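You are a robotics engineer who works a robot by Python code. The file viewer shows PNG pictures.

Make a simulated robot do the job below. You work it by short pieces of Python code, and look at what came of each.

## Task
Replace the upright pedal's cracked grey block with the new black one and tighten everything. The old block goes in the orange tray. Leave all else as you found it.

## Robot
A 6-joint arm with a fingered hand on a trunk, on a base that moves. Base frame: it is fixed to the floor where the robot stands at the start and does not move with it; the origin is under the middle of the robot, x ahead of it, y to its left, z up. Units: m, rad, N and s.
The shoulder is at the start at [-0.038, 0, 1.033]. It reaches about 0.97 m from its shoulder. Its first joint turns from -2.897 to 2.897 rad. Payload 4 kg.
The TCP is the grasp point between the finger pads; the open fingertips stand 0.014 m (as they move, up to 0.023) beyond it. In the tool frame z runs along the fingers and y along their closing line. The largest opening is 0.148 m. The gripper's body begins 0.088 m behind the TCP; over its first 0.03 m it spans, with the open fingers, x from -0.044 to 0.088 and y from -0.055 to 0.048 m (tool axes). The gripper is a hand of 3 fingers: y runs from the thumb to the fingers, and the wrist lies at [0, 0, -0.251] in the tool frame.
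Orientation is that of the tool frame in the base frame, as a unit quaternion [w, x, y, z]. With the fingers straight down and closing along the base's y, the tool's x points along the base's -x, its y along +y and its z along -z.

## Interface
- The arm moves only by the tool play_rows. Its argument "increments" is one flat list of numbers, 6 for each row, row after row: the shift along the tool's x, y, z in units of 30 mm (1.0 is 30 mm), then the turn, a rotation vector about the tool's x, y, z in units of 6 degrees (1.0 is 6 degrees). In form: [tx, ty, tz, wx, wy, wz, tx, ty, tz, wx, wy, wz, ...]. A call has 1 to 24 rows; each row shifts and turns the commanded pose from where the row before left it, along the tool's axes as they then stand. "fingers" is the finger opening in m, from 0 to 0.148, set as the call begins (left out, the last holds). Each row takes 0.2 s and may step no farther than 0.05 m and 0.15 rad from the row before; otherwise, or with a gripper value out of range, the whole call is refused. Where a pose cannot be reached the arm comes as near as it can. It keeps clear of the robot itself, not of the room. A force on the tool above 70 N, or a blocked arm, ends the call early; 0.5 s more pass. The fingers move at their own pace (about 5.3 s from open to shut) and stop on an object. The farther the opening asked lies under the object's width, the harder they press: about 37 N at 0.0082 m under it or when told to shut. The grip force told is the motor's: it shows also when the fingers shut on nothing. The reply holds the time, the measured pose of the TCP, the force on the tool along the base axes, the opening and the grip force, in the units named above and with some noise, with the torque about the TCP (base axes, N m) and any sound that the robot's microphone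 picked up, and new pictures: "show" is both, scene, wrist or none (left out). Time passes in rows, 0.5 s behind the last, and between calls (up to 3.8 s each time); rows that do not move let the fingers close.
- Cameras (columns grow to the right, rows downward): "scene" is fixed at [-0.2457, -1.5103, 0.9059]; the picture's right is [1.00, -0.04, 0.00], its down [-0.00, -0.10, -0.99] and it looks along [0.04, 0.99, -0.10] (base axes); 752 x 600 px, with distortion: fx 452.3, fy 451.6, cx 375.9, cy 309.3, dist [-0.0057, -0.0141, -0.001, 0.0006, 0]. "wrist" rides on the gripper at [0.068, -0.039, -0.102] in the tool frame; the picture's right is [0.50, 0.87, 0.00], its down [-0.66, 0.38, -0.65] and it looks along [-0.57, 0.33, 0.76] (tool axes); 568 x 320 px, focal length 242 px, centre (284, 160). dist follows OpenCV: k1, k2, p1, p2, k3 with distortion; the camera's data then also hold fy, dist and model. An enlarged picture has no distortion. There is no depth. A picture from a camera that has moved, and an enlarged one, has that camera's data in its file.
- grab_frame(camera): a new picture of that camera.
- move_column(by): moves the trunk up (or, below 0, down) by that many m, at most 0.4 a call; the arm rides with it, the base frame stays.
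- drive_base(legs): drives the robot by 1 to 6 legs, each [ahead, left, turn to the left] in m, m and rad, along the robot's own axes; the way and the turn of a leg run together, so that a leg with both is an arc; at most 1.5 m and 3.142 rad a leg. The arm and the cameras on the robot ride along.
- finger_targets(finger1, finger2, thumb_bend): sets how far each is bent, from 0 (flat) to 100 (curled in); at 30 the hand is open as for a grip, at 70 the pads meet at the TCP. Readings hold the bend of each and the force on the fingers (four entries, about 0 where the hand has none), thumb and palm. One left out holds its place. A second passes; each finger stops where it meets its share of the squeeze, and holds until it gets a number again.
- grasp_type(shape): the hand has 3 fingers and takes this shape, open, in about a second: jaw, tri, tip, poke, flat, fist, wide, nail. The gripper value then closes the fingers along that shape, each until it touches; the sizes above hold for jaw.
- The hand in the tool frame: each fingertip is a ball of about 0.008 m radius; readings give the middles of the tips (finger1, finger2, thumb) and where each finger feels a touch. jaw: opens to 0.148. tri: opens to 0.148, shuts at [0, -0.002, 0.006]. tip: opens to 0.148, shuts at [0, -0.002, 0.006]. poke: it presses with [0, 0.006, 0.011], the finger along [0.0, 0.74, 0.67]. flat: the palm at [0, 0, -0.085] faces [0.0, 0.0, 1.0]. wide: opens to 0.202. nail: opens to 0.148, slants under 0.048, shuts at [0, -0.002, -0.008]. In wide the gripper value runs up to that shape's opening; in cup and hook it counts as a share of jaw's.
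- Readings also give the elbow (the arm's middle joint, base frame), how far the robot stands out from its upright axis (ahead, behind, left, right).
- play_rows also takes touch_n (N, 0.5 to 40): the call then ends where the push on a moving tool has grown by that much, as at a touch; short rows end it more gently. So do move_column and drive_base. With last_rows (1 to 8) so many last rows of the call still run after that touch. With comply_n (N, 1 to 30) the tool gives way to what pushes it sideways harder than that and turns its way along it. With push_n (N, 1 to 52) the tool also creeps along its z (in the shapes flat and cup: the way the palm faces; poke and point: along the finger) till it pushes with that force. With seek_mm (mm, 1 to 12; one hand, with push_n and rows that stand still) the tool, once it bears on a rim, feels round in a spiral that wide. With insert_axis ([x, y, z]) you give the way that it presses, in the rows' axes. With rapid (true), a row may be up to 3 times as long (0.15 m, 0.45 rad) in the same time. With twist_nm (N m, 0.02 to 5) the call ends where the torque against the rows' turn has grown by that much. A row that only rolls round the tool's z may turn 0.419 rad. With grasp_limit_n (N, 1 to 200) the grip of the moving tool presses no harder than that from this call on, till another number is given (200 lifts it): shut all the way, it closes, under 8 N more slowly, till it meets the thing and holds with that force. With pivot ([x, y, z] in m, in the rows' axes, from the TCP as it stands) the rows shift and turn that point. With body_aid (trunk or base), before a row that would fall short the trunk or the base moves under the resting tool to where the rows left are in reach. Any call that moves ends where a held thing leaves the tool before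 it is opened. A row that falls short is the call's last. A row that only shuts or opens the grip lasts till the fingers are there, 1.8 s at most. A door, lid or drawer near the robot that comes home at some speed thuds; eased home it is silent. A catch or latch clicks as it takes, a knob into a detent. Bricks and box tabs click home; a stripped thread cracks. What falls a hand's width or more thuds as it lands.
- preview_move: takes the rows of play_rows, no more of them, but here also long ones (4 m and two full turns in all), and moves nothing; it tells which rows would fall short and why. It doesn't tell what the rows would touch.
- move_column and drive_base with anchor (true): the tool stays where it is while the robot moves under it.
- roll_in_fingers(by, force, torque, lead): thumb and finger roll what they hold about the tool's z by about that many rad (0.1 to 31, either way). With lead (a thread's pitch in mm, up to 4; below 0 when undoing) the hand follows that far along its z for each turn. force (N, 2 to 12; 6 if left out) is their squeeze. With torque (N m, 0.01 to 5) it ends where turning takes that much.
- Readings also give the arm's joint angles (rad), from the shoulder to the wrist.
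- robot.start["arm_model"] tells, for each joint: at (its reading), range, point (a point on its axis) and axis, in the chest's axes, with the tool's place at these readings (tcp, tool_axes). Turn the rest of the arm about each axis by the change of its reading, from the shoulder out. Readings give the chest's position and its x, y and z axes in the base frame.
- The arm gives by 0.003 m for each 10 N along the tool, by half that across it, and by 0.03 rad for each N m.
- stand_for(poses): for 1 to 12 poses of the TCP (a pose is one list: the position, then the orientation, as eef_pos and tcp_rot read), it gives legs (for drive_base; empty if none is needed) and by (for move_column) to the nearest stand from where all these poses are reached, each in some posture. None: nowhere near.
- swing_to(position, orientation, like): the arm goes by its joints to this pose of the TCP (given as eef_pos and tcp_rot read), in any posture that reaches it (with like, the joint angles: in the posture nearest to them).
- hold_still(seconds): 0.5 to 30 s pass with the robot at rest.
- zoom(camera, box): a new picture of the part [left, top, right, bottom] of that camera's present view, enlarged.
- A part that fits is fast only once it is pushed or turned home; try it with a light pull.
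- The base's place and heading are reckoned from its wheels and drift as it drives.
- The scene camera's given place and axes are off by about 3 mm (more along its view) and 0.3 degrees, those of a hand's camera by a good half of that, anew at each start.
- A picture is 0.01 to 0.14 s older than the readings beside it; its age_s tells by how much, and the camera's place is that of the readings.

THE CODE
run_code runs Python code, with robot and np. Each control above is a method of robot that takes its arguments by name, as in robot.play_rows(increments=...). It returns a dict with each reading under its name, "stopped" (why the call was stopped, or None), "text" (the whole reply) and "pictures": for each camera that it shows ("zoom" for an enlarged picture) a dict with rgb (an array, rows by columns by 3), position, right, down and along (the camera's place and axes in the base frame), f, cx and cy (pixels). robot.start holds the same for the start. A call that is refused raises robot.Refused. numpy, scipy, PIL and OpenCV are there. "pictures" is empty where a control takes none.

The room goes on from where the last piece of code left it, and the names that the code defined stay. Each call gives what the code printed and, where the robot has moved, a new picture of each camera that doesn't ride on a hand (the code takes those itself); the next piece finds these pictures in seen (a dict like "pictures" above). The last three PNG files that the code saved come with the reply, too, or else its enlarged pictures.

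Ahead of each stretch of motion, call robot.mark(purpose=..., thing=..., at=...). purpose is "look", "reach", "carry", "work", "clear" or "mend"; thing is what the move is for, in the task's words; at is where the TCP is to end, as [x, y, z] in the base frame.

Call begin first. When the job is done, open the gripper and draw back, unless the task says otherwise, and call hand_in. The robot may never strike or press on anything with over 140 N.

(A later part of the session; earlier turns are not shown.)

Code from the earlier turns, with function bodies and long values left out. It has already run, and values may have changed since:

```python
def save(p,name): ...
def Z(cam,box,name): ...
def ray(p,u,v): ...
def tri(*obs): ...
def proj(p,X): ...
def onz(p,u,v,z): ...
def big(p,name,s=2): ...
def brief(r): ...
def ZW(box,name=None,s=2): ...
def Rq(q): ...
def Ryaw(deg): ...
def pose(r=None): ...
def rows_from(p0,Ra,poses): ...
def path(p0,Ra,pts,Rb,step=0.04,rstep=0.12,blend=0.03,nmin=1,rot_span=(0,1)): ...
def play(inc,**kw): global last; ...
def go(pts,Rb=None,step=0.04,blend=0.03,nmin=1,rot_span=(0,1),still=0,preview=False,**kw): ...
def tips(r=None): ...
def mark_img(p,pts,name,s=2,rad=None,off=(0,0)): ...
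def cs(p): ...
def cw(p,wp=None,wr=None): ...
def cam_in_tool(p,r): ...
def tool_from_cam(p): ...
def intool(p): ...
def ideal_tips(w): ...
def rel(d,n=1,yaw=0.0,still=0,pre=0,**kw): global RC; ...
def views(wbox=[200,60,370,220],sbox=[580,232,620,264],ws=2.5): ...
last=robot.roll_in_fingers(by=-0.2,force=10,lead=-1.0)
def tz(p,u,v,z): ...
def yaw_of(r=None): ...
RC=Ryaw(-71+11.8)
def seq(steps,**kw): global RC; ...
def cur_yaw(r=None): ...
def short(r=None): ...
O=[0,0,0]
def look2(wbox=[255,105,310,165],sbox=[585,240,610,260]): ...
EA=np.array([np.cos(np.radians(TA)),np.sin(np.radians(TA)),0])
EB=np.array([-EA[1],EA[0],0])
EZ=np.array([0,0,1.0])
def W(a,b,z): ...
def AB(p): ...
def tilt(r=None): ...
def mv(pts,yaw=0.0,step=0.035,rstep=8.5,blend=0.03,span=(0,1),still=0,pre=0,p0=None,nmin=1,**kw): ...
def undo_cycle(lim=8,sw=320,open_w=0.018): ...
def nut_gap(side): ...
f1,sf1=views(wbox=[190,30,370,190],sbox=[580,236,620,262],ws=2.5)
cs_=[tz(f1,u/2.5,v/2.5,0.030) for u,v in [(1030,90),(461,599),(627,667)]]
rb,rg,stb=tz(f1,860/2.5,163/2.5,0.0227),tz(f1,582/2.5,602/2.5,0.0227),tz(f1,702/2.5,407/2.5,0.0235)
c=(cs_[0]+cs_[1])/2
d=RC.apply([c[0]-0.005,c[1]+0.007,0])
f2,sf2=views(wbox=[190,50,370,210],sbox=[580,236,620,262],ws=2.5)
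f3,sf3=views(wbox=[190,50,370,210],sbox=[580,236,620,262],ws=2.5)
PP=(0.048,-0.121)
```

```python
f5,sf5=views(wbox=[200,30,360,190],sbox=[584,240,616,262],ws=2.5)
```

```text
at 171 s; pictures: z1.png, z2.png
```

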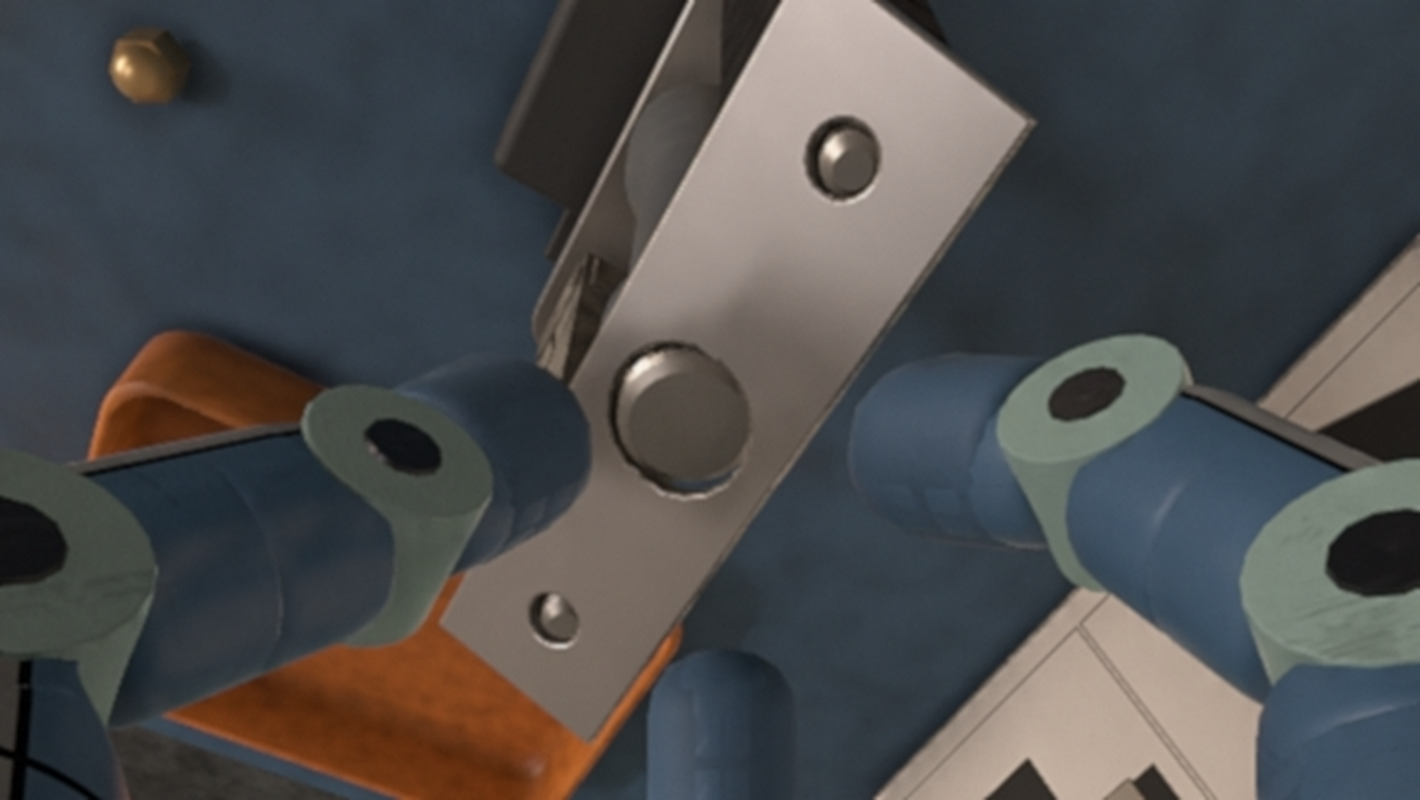

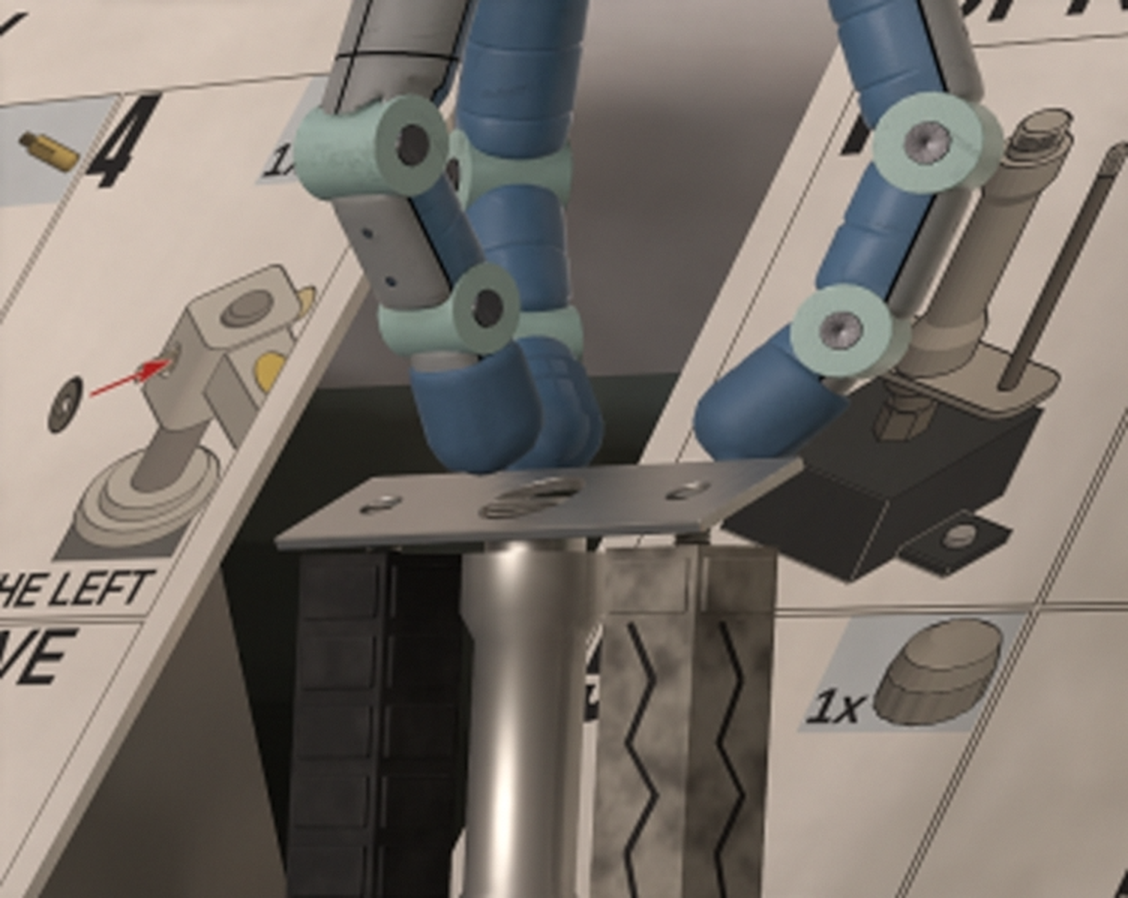

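```python
robot.mark(purpose='mend',thing="upright pedal's top plate",at=list(W(-0.003,0,0.972)))
seq([(0.003*EZ-0.002*EA+0.001*EB,0,1),(-0.008*EA+0.004*EB,0,2),(-0.011*EZ,0,7)],fingers=0.040,touch_n=2.5);short()
f6,sf6=views(wbox=[200,30,360,190],sbox=[584,240,616,262],ws=2.5)
```

```text
t 173.1 stop None pos [0.7129, 0.2619, 0.9708] yaw -70.7 j7 0.007 F [0.0, 0.4, -0.8] M [-0.01, -0.01, 0.03] w 0.041 g 0.0 [0.0, 0.1, 0.0, 0.0, 0.1, 0.0] {}
at 173 s; pictures: scene, z1.png, z2.png
```

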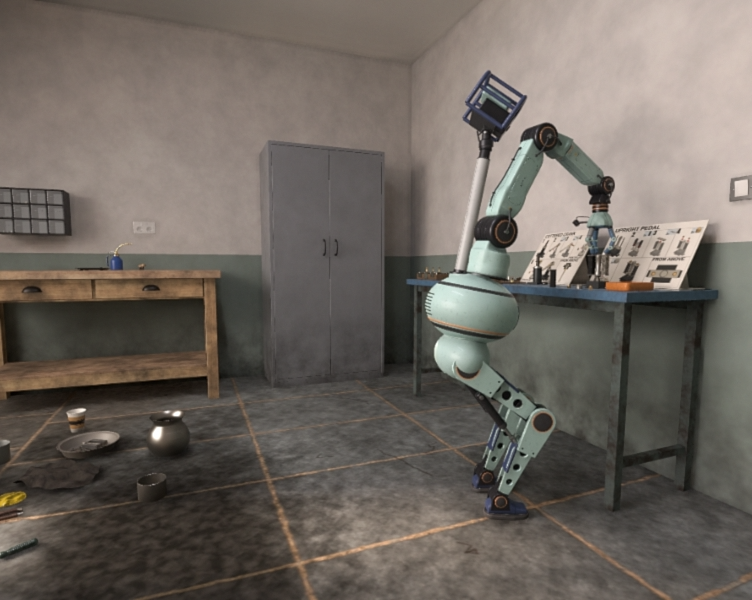

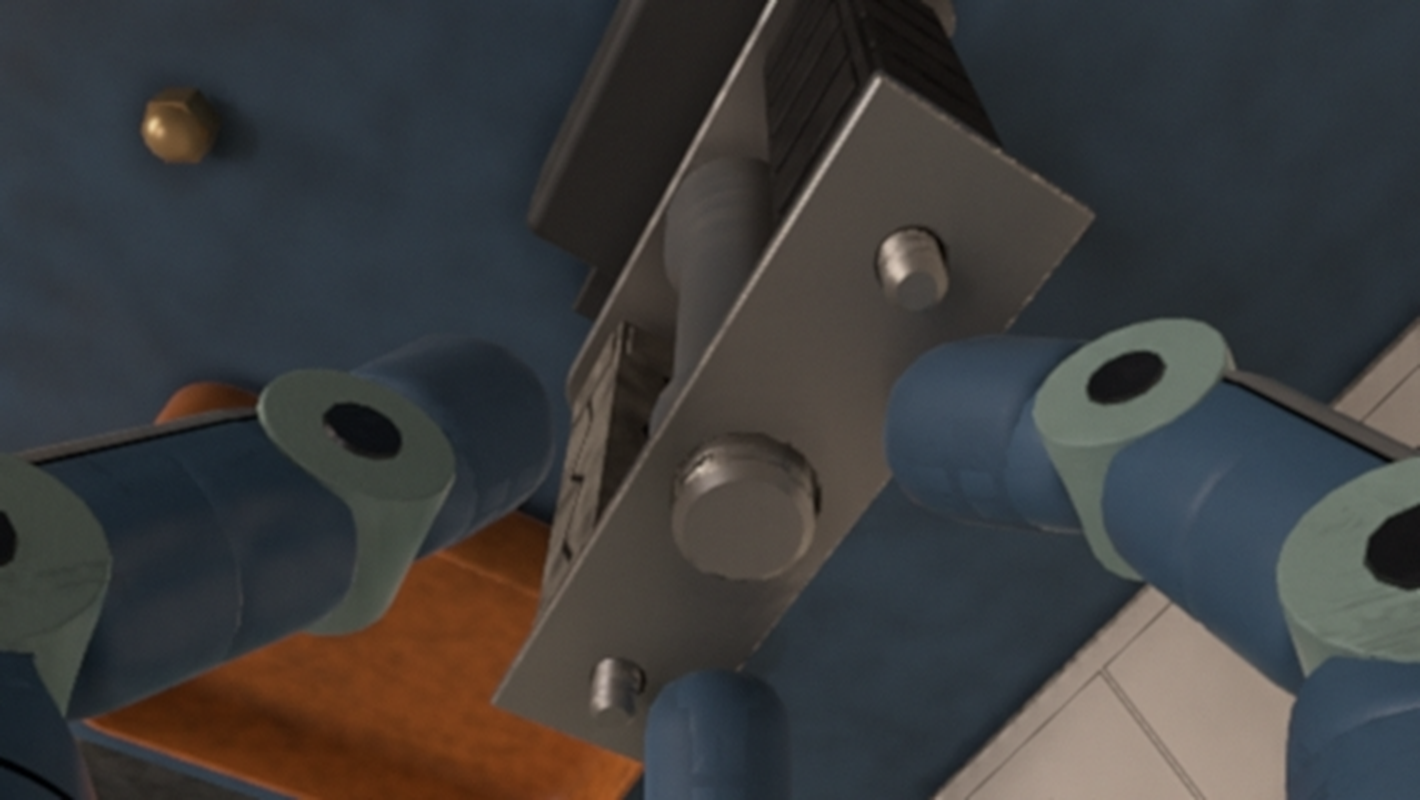

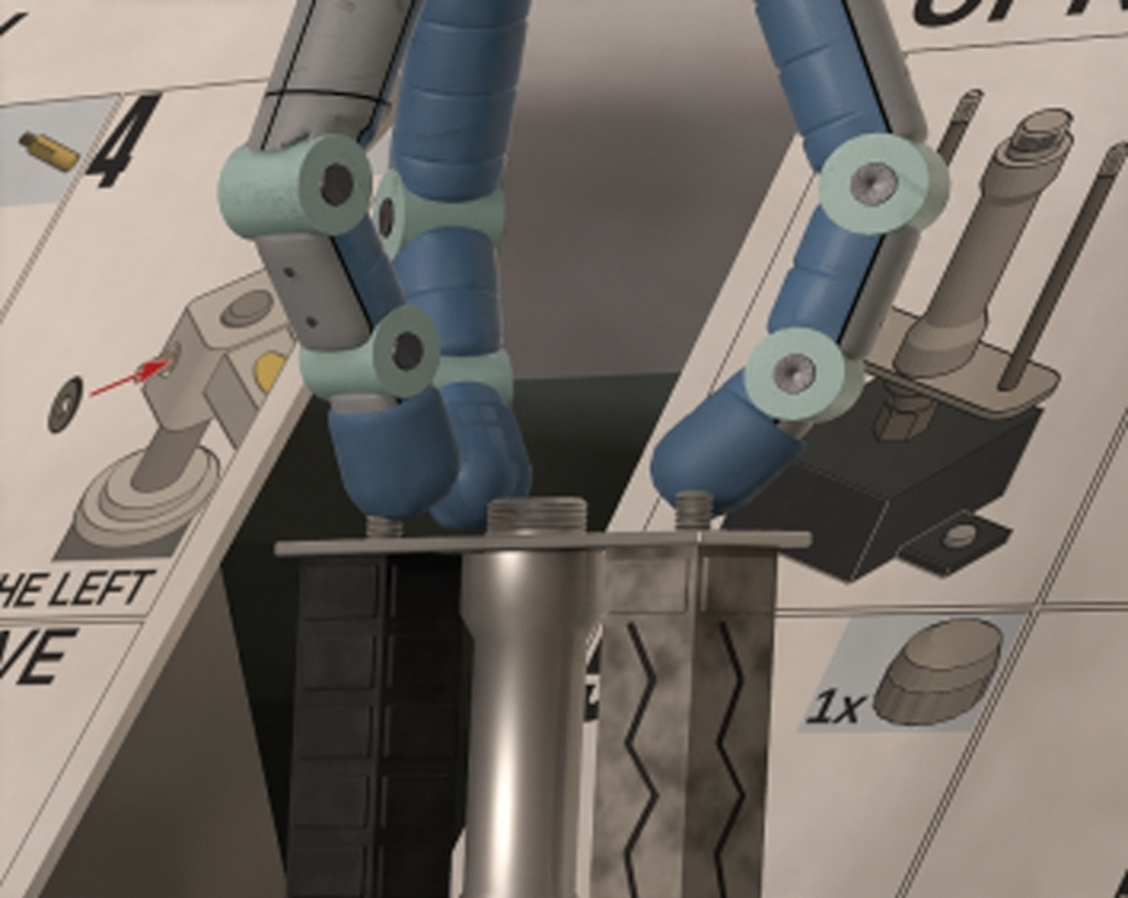

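```python
robot.mark(purpose='mend',thing="upright pedal's top plate",at=list(W(0.007,-0.003,0.96)))
last=robot.grasp_type(shape='nail');short()
seq([(0.009*EA-0.002*EB+0.002*EZ,0,8),(O,0,1)],fingers=0.048);print(last['text'])
f7,sf7=views(wbox=[190,30,370,210],sbox=[580,232,620,262],ws=2.5)
```

```text
t 174.0 stop None pos [0.7128, 0.2621, 0.9704] yaw -70.7 j7 0.007 F [0.3, 0.4, -0.5] M [0.02, 0.02, 0.02] w 0.1386 g 0.0 [0.0, 0.0, 0.1, 0.1, 0.1, 0.1] {}
time_s: 176.4
eef_pos: [0.7206, 0.2644, 0.9735]
tcp_rot: [0.002, 0.579, 0.816, 0.001]
contact_force: [0.9, 0.1, -0.1]
moment: [-0.01, 0.01, 0.03]
grip_width: 0.0497
grip_force: 0.1
shape: nail
bend: [61.0, 61.0, 49.0]
finger forces: [0.0, 0.0, 0.0, 0.1, 0.0, 0.0]
fingertips: [[0.0267, 0.0166, -0.0069], [-0.027, 0.016, -0.008], [-0.0007, -0.0334, -0.0035]]
joint angles: [-0.311, 0.19, 0.0, 1.744, -0.07, 1.03, 0.0]
elbow: [0.4212, 0.1596, 1.3716]
joints allow a turn about the tool's z of: [2.967, -2.967]
trunk travel left (down, up): [-0.184, 0.133]
robot x, y, heading: [0.2905, 0.1296, -0.004]
stands out: [0.497, 0.312, 0.349, 0.26]
chest position: [0.2228, 0.131, 1.0388]
chest axes: [[0.9828, -0.0057, -0.1845], [0.0058, 1.0, 0.0], [0.1845, -0.0011, 0.9828]]
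at 176 s; pictures: scene, z1.png, z2.png
```

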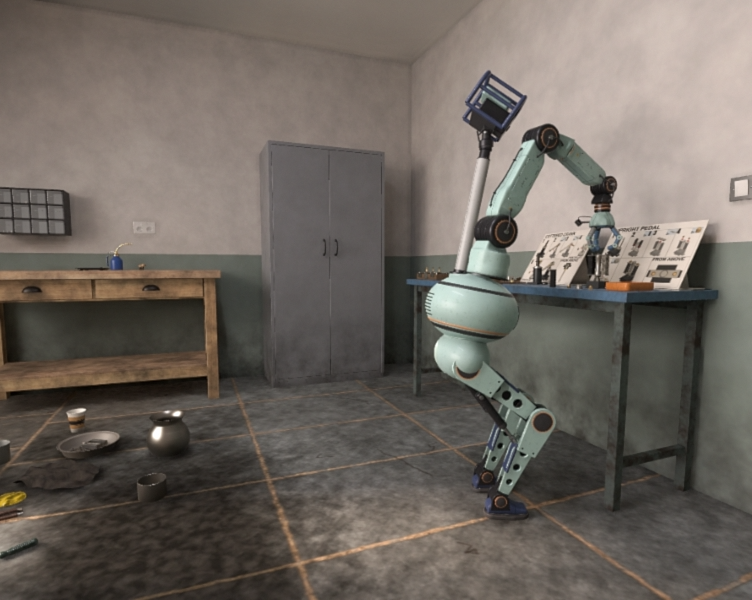

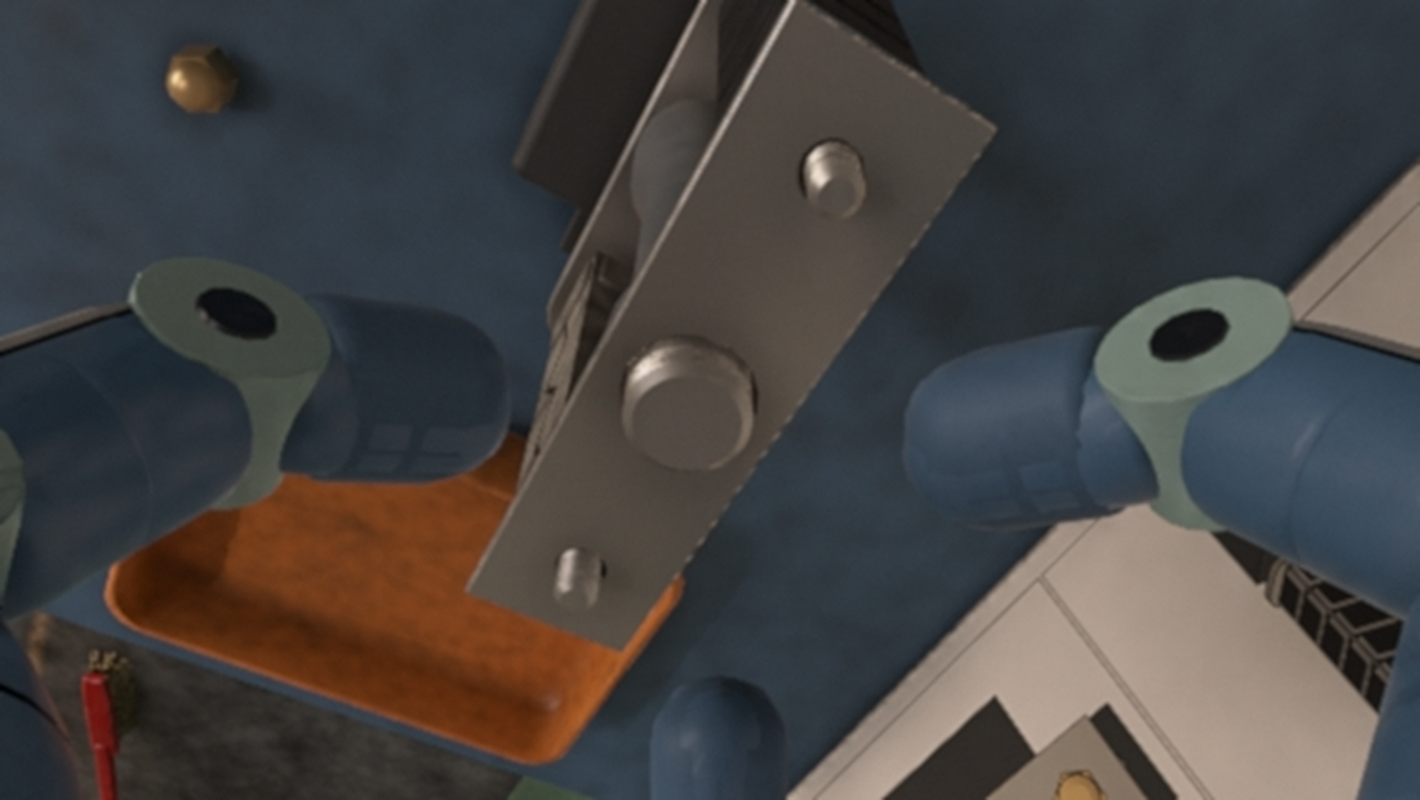

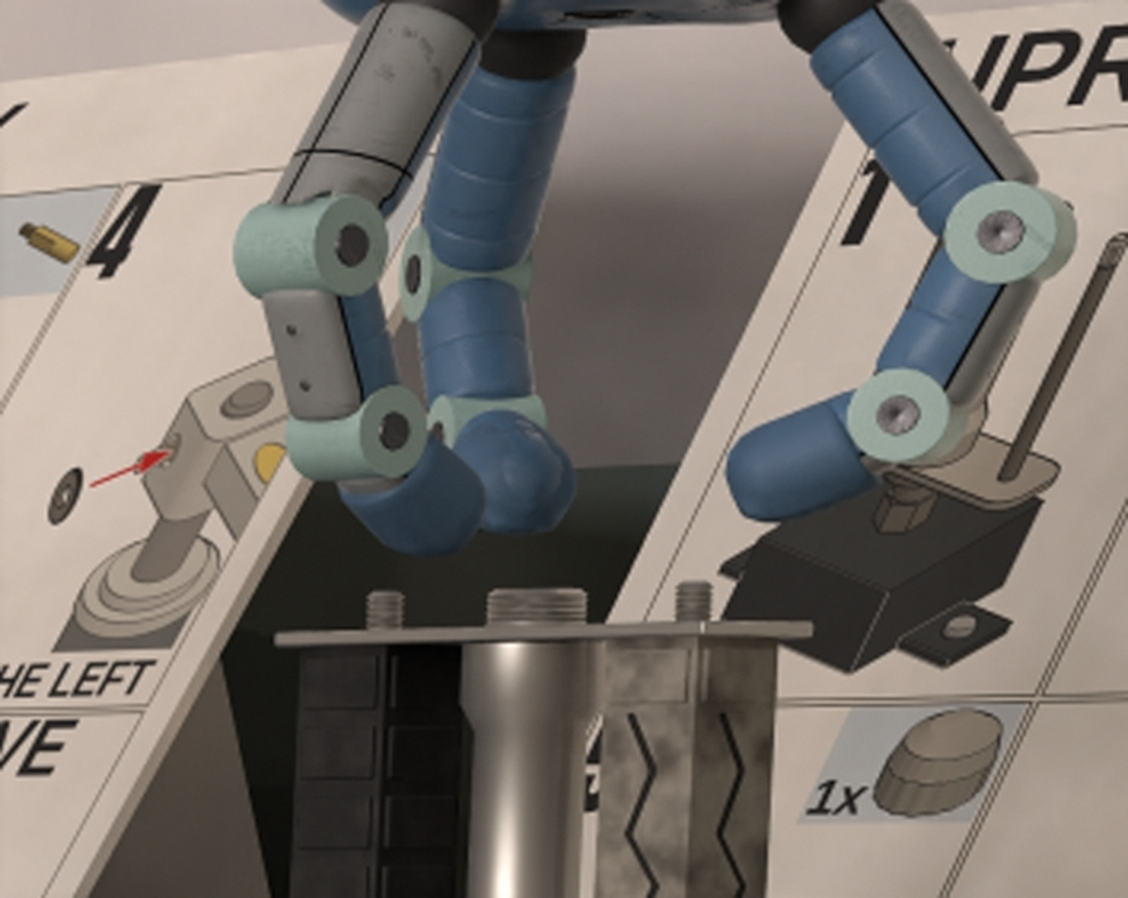

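```python
seq([(-0.008*EZ,0,2),(O,0,1)],fingers=0.045);print(last['text'])
f7,sf7=views(wbox=[190,30,370,210],sbox=[580,232,620,262],ws=2.5)
```

```text
time_s: 177.5
eef_pos: [0.7223, 0.2628, 0.9669]
tcp_rot: [0.002, 0.579, 0.816, 0.001]
contact_force: [-0.1, -0.3, -0.5]
moment: [-0.02, 0.0, -0.01]
grip_width: 0.0429
grip_force: 0.1
shape: nail
bend: [62.0, 62.0, 51.0]
finger forces: [0.1, 0.0, 0.0, 0.0, 0.0, 0.0]
fingertips: [[0.0256, 0.0154, -0.0081], [-0.0268, 0.014, -0.0075], [0.0003, -0.0304, -0.0082]]
joint angles: [-0.311, 0.199, 0.0, 1.754, -0.07, 1.011, 0.002]
elbow: [0.4234, 0.1631, 1.3679]
joints allow a turn about the tool's z of: [2.967, -2.967]
trunk travel left (down, up): [-0.184, 0.133]
robot x, y, heading: [0.2905, 0.1296, -0.004]
stands out: [0.496, 0.312, 0.349, 0.26]
chest position: [0.2228, 0.131, 1.0388]
chest axes: [[0.9828, -0.0057, -0.1845], [0.0058, 1.0, 0.0], [0.1845, -0.0011, 0.9828]]
at 177 s; pictures: scene, z1.png, z2.png
```

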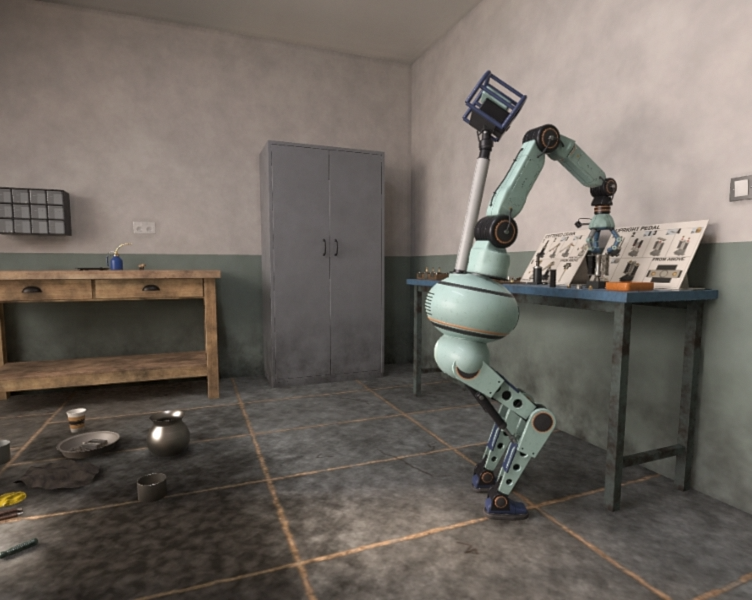

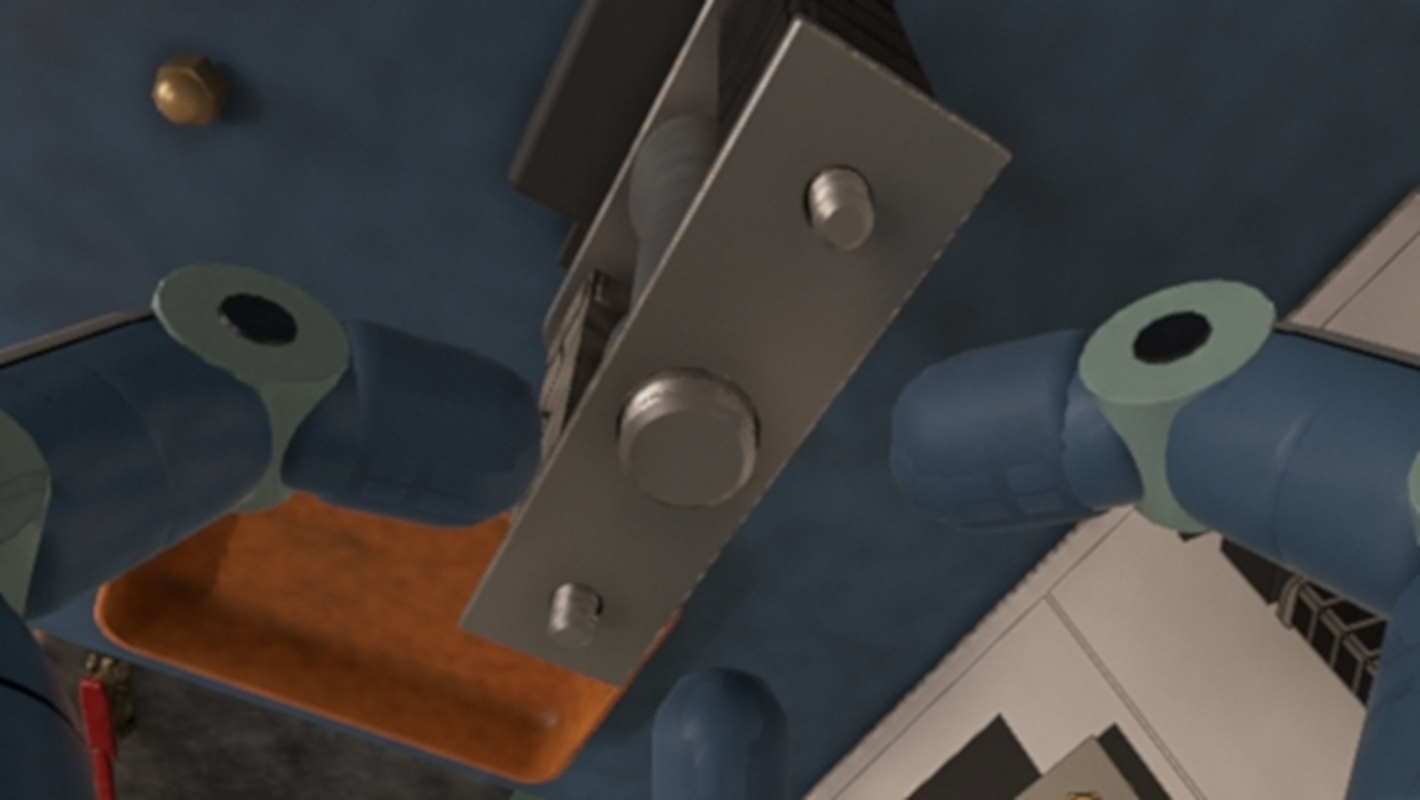

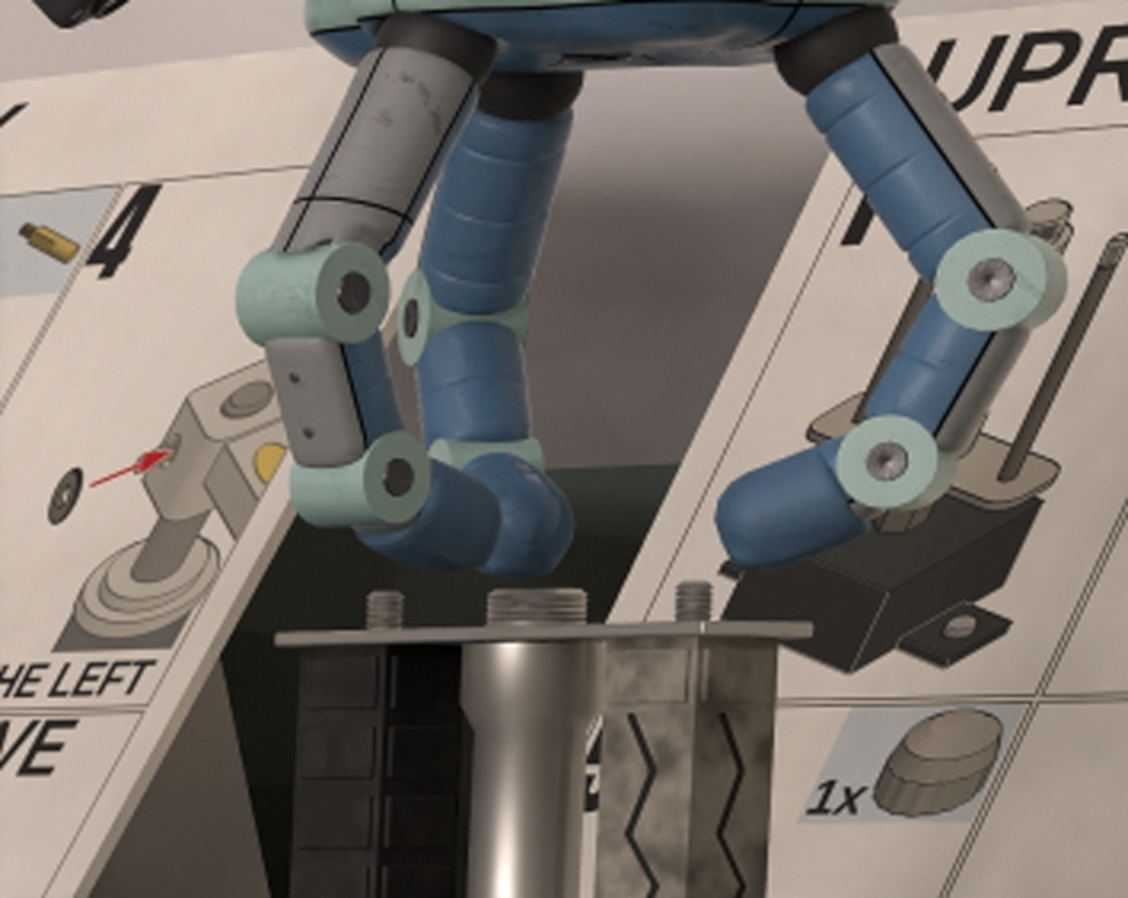

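```python
cs_=[tz(f7,u/2.5,v/2.5,0.0105) for u,v in [(1012,156),(458,626),(620,688),(798,20)]]
c=np.mean(cs_,axis=0);print(cs_,c)
d=RC.apply([c[0]-0.006,c[1]+0.0075,0]);print(d)
seq([(d-0.006*EZ,0,1),(-0.0152*EZ,0,4)],fingers=0.048,touch_n=2.5);short();print(last['fingertips'])
f8,sf8=views(wbox=[190,50,370,210],sbox=[580,236,620,262],ws=2.5)
```

```text
[array([0.0488, 0.007 , 0.0105]), array([-0.0431, -0.0187,  0.0105]), array([-0.043 ,  0.0073,  0.0105]), array([ 0.0486, -0.019 ,  0.0105])] [ 0.0028 -0.0059  0.0105]
[ 0.0026 -0.0025  0.    ]
t 178.9 stop None pos [0.7244, 0.2614, 0.943] yaw -70.7 j7 -0.003 F [0.3, 0.3, 0.4] M [0.04, 0.02, 0.01] w 0.0486 g 0.1 [0.0, 0.0, 0.1, 0.1, 0.0, 0.0] {}
[[0.0281, 0.0159, -0.0081], [-0.028, 0.0157, -0.0082], [0.0001, -0.0324, -0.008]]
at 179 s; pictures: scene, z1.png, z2.png
```

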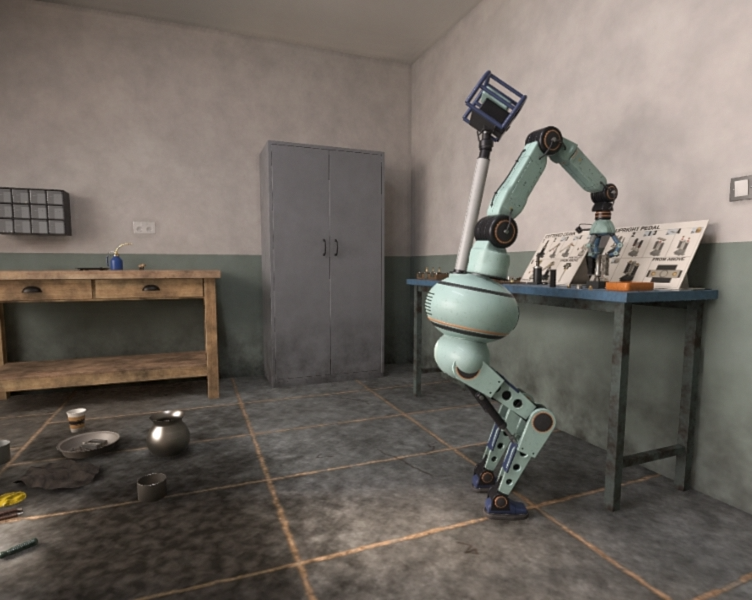

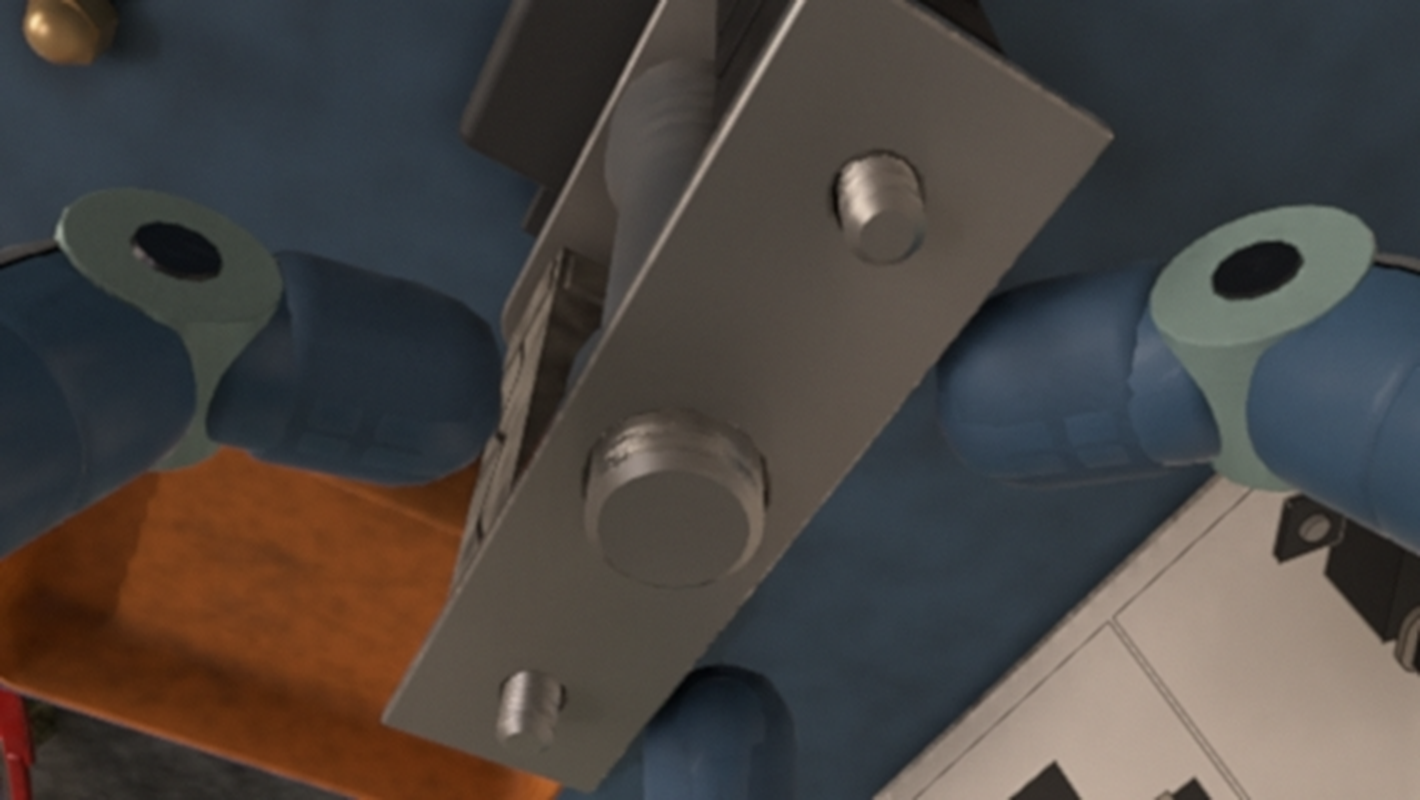

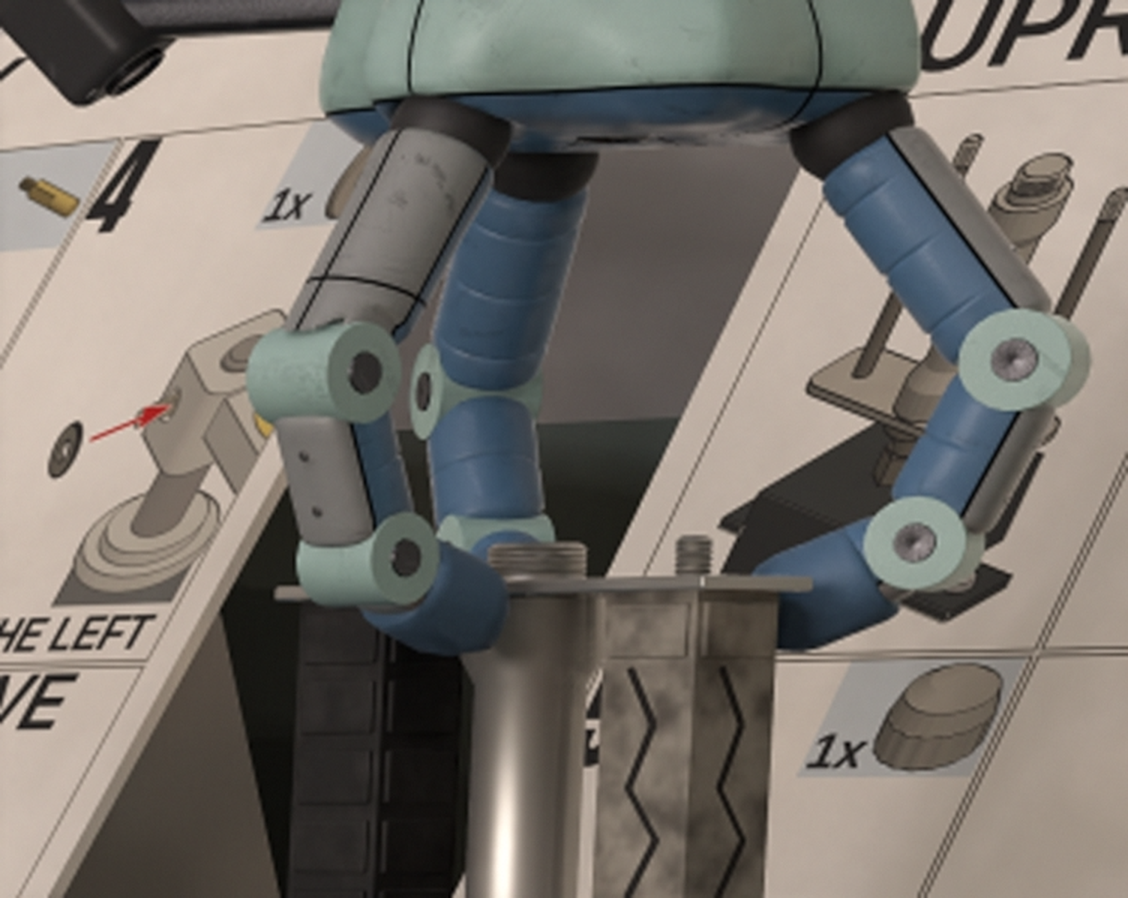

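```python
seq([(0.001*EZ,0,1),(O,0,3)],fingers=0.032,grasp_limit_n=2.5);print(last['text'])
f9,sf9=views(wbox=[190,50,370,210],sbox=[580,236,620,262],ws=2.5)
```

```text
time_s: 179.7
eef_pos: [0.7236, 0.2609, 0.9441]
tcp_rot: [0.002, 0.579, 0.816, 0.0]
contact_force: [-1.1, -0.5, -0.3]
mean force: [-0.21, -0.22, 0.18]
moment: [0.0, -0.01, -0.01]
grip_width: 0.0377
grip_force: 2.8
shape: nail
bend: [65.0, 65.0, 54.0]
finger forces: [0.6, 0.8, 0.0, 0.1, 2.0, 0.0]
fingertips: [[0.0229, 0.0128, -0.0082], [-0.0225, 0.014, -0.0081], [-0.0003, -0.0259, -0.0083]]
touch: [[0.0234, 0.006, -0.0084], [-0.0216, 0.0062, -0.0074], [-0.0011, -0.0199, -0.0078]]
joint angles: [-0.302, 0.229, 0.0, 1.775, -0.07, 0.958, -0.003]
elbow: [0.4326, 0.1655, 1.364]
joints allow a turn about the tool's z of: [2.967, -2.967]
trunk travel left (down, up): [-0.184, 0.133]
robot x, y, heading: [0.2905, 0.1296, -0.004]
stands out: [0.497, 0.312, 0.349, 0.26]
chest position: [0.2227, 0.131, 1.0387]
chest axes: [[0.9828, -0.0057, -0.1844], [0.0058, 1.0, 0.0], [0.1844, -0.0011, 0.9829]]
at 180 s; pictures: scene, z1.png, z2.png
```

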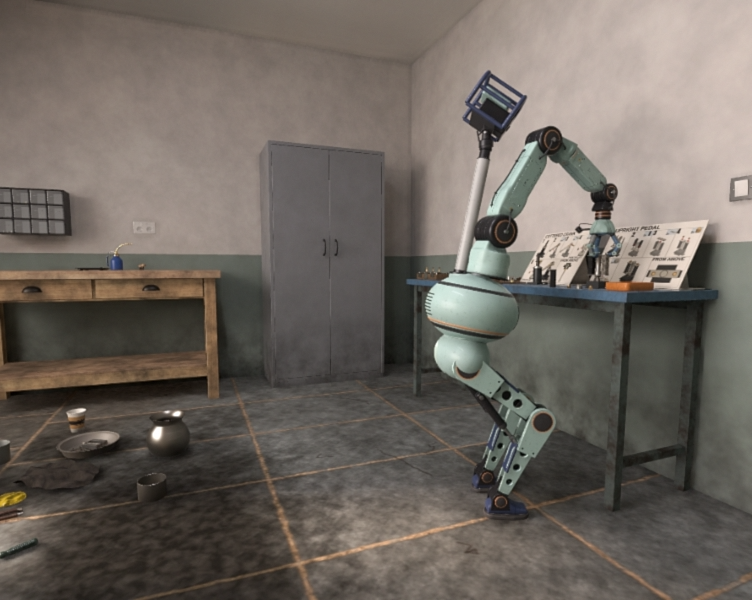

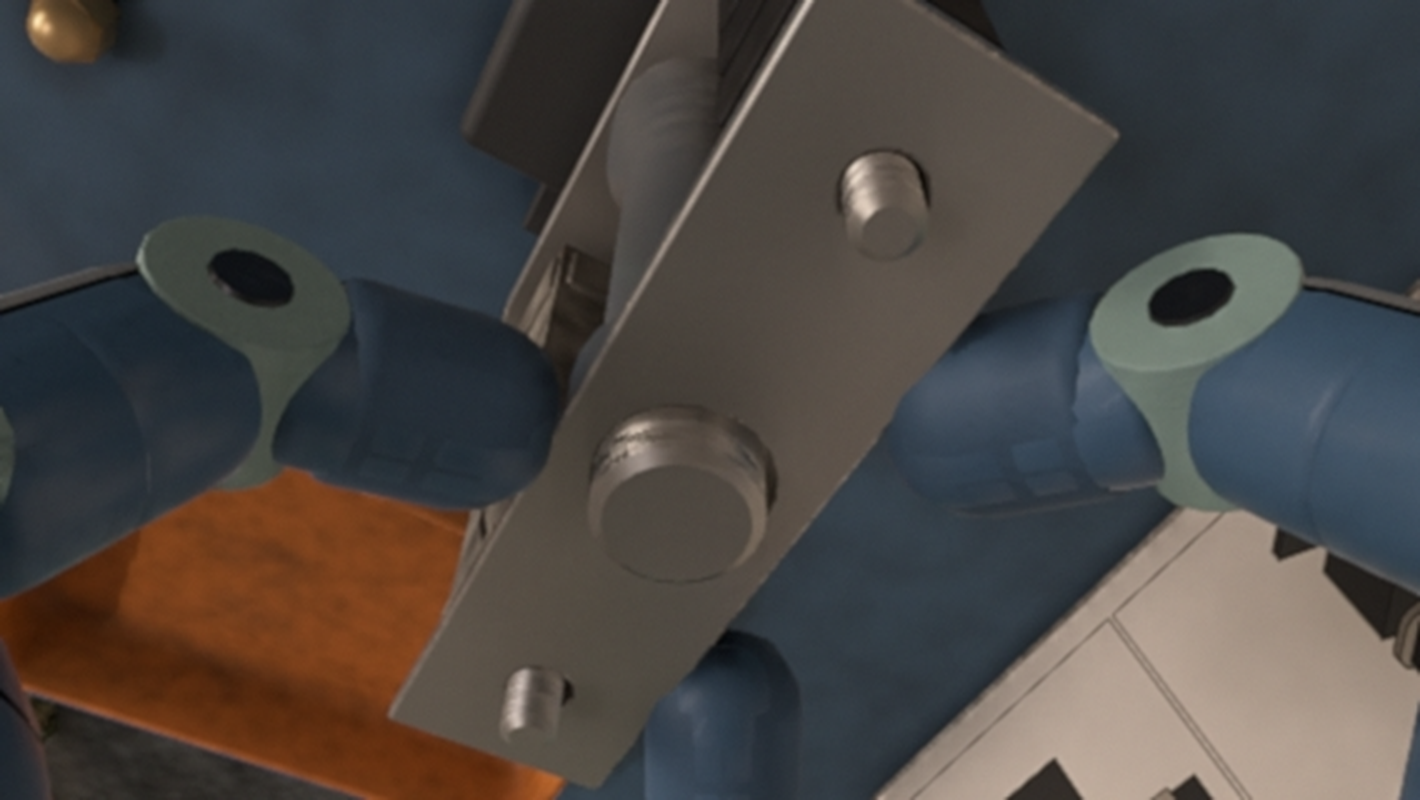

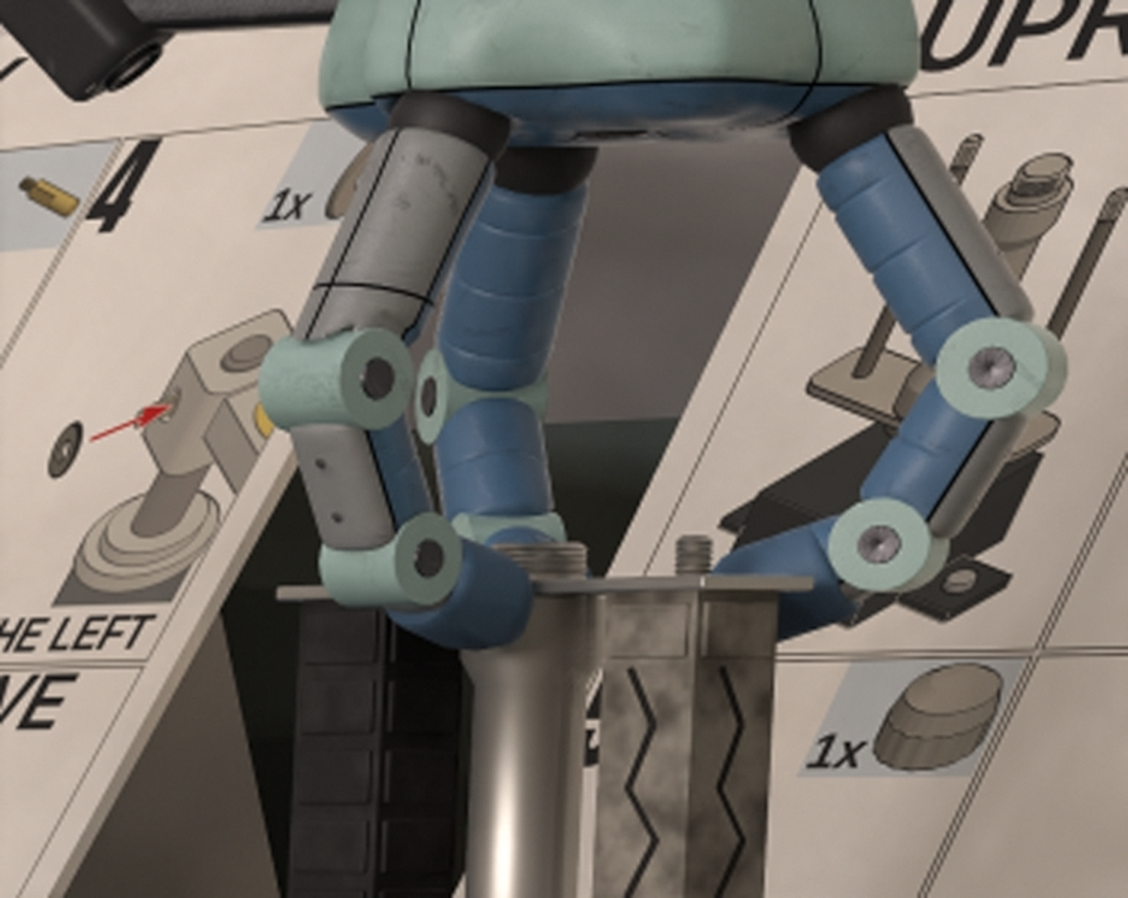

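```python
f_plate_held=f9;r_plate_held=last
robot.mark(purpose='carry',thing="upright pedal's top plate",at=list(W(*PP,0.843)))
seq([(0.001*EZ-0.0004*EA,0,1),(0.0025*EZ,0,2)],touch_n=2.5);short();print(last['fingertips'],last.get('touch'))
f10,sf10=views(wbox=[190,50,370,210],sbox=[580,236,620,262],ws=2.5)
```

```text
t 180.6 stop None pos [0.7232, 0.2601, 0.9486] yaw -70.7 j7 -0.005 F [-0.7, 0.3, -1.4] M [-0.02, -0.01, -0.04] w 0.0375 g 2.5 [0.7, 0.9, 0.0, 0.0, 2.1, 0.0] {}
[[0.0228, 0.0135, -0.0086], [-0.021, 0.0138, -0.0083], [-0.0003, -0.0259, -0.0083]] [[0.0232, 0.0065, -0.0079], [-0.0214, 0.0077, -0.0085], [0.0006, -0.0199, -0.0084]]
at 181 s; pictures: scene, z1.png, z2.png
```

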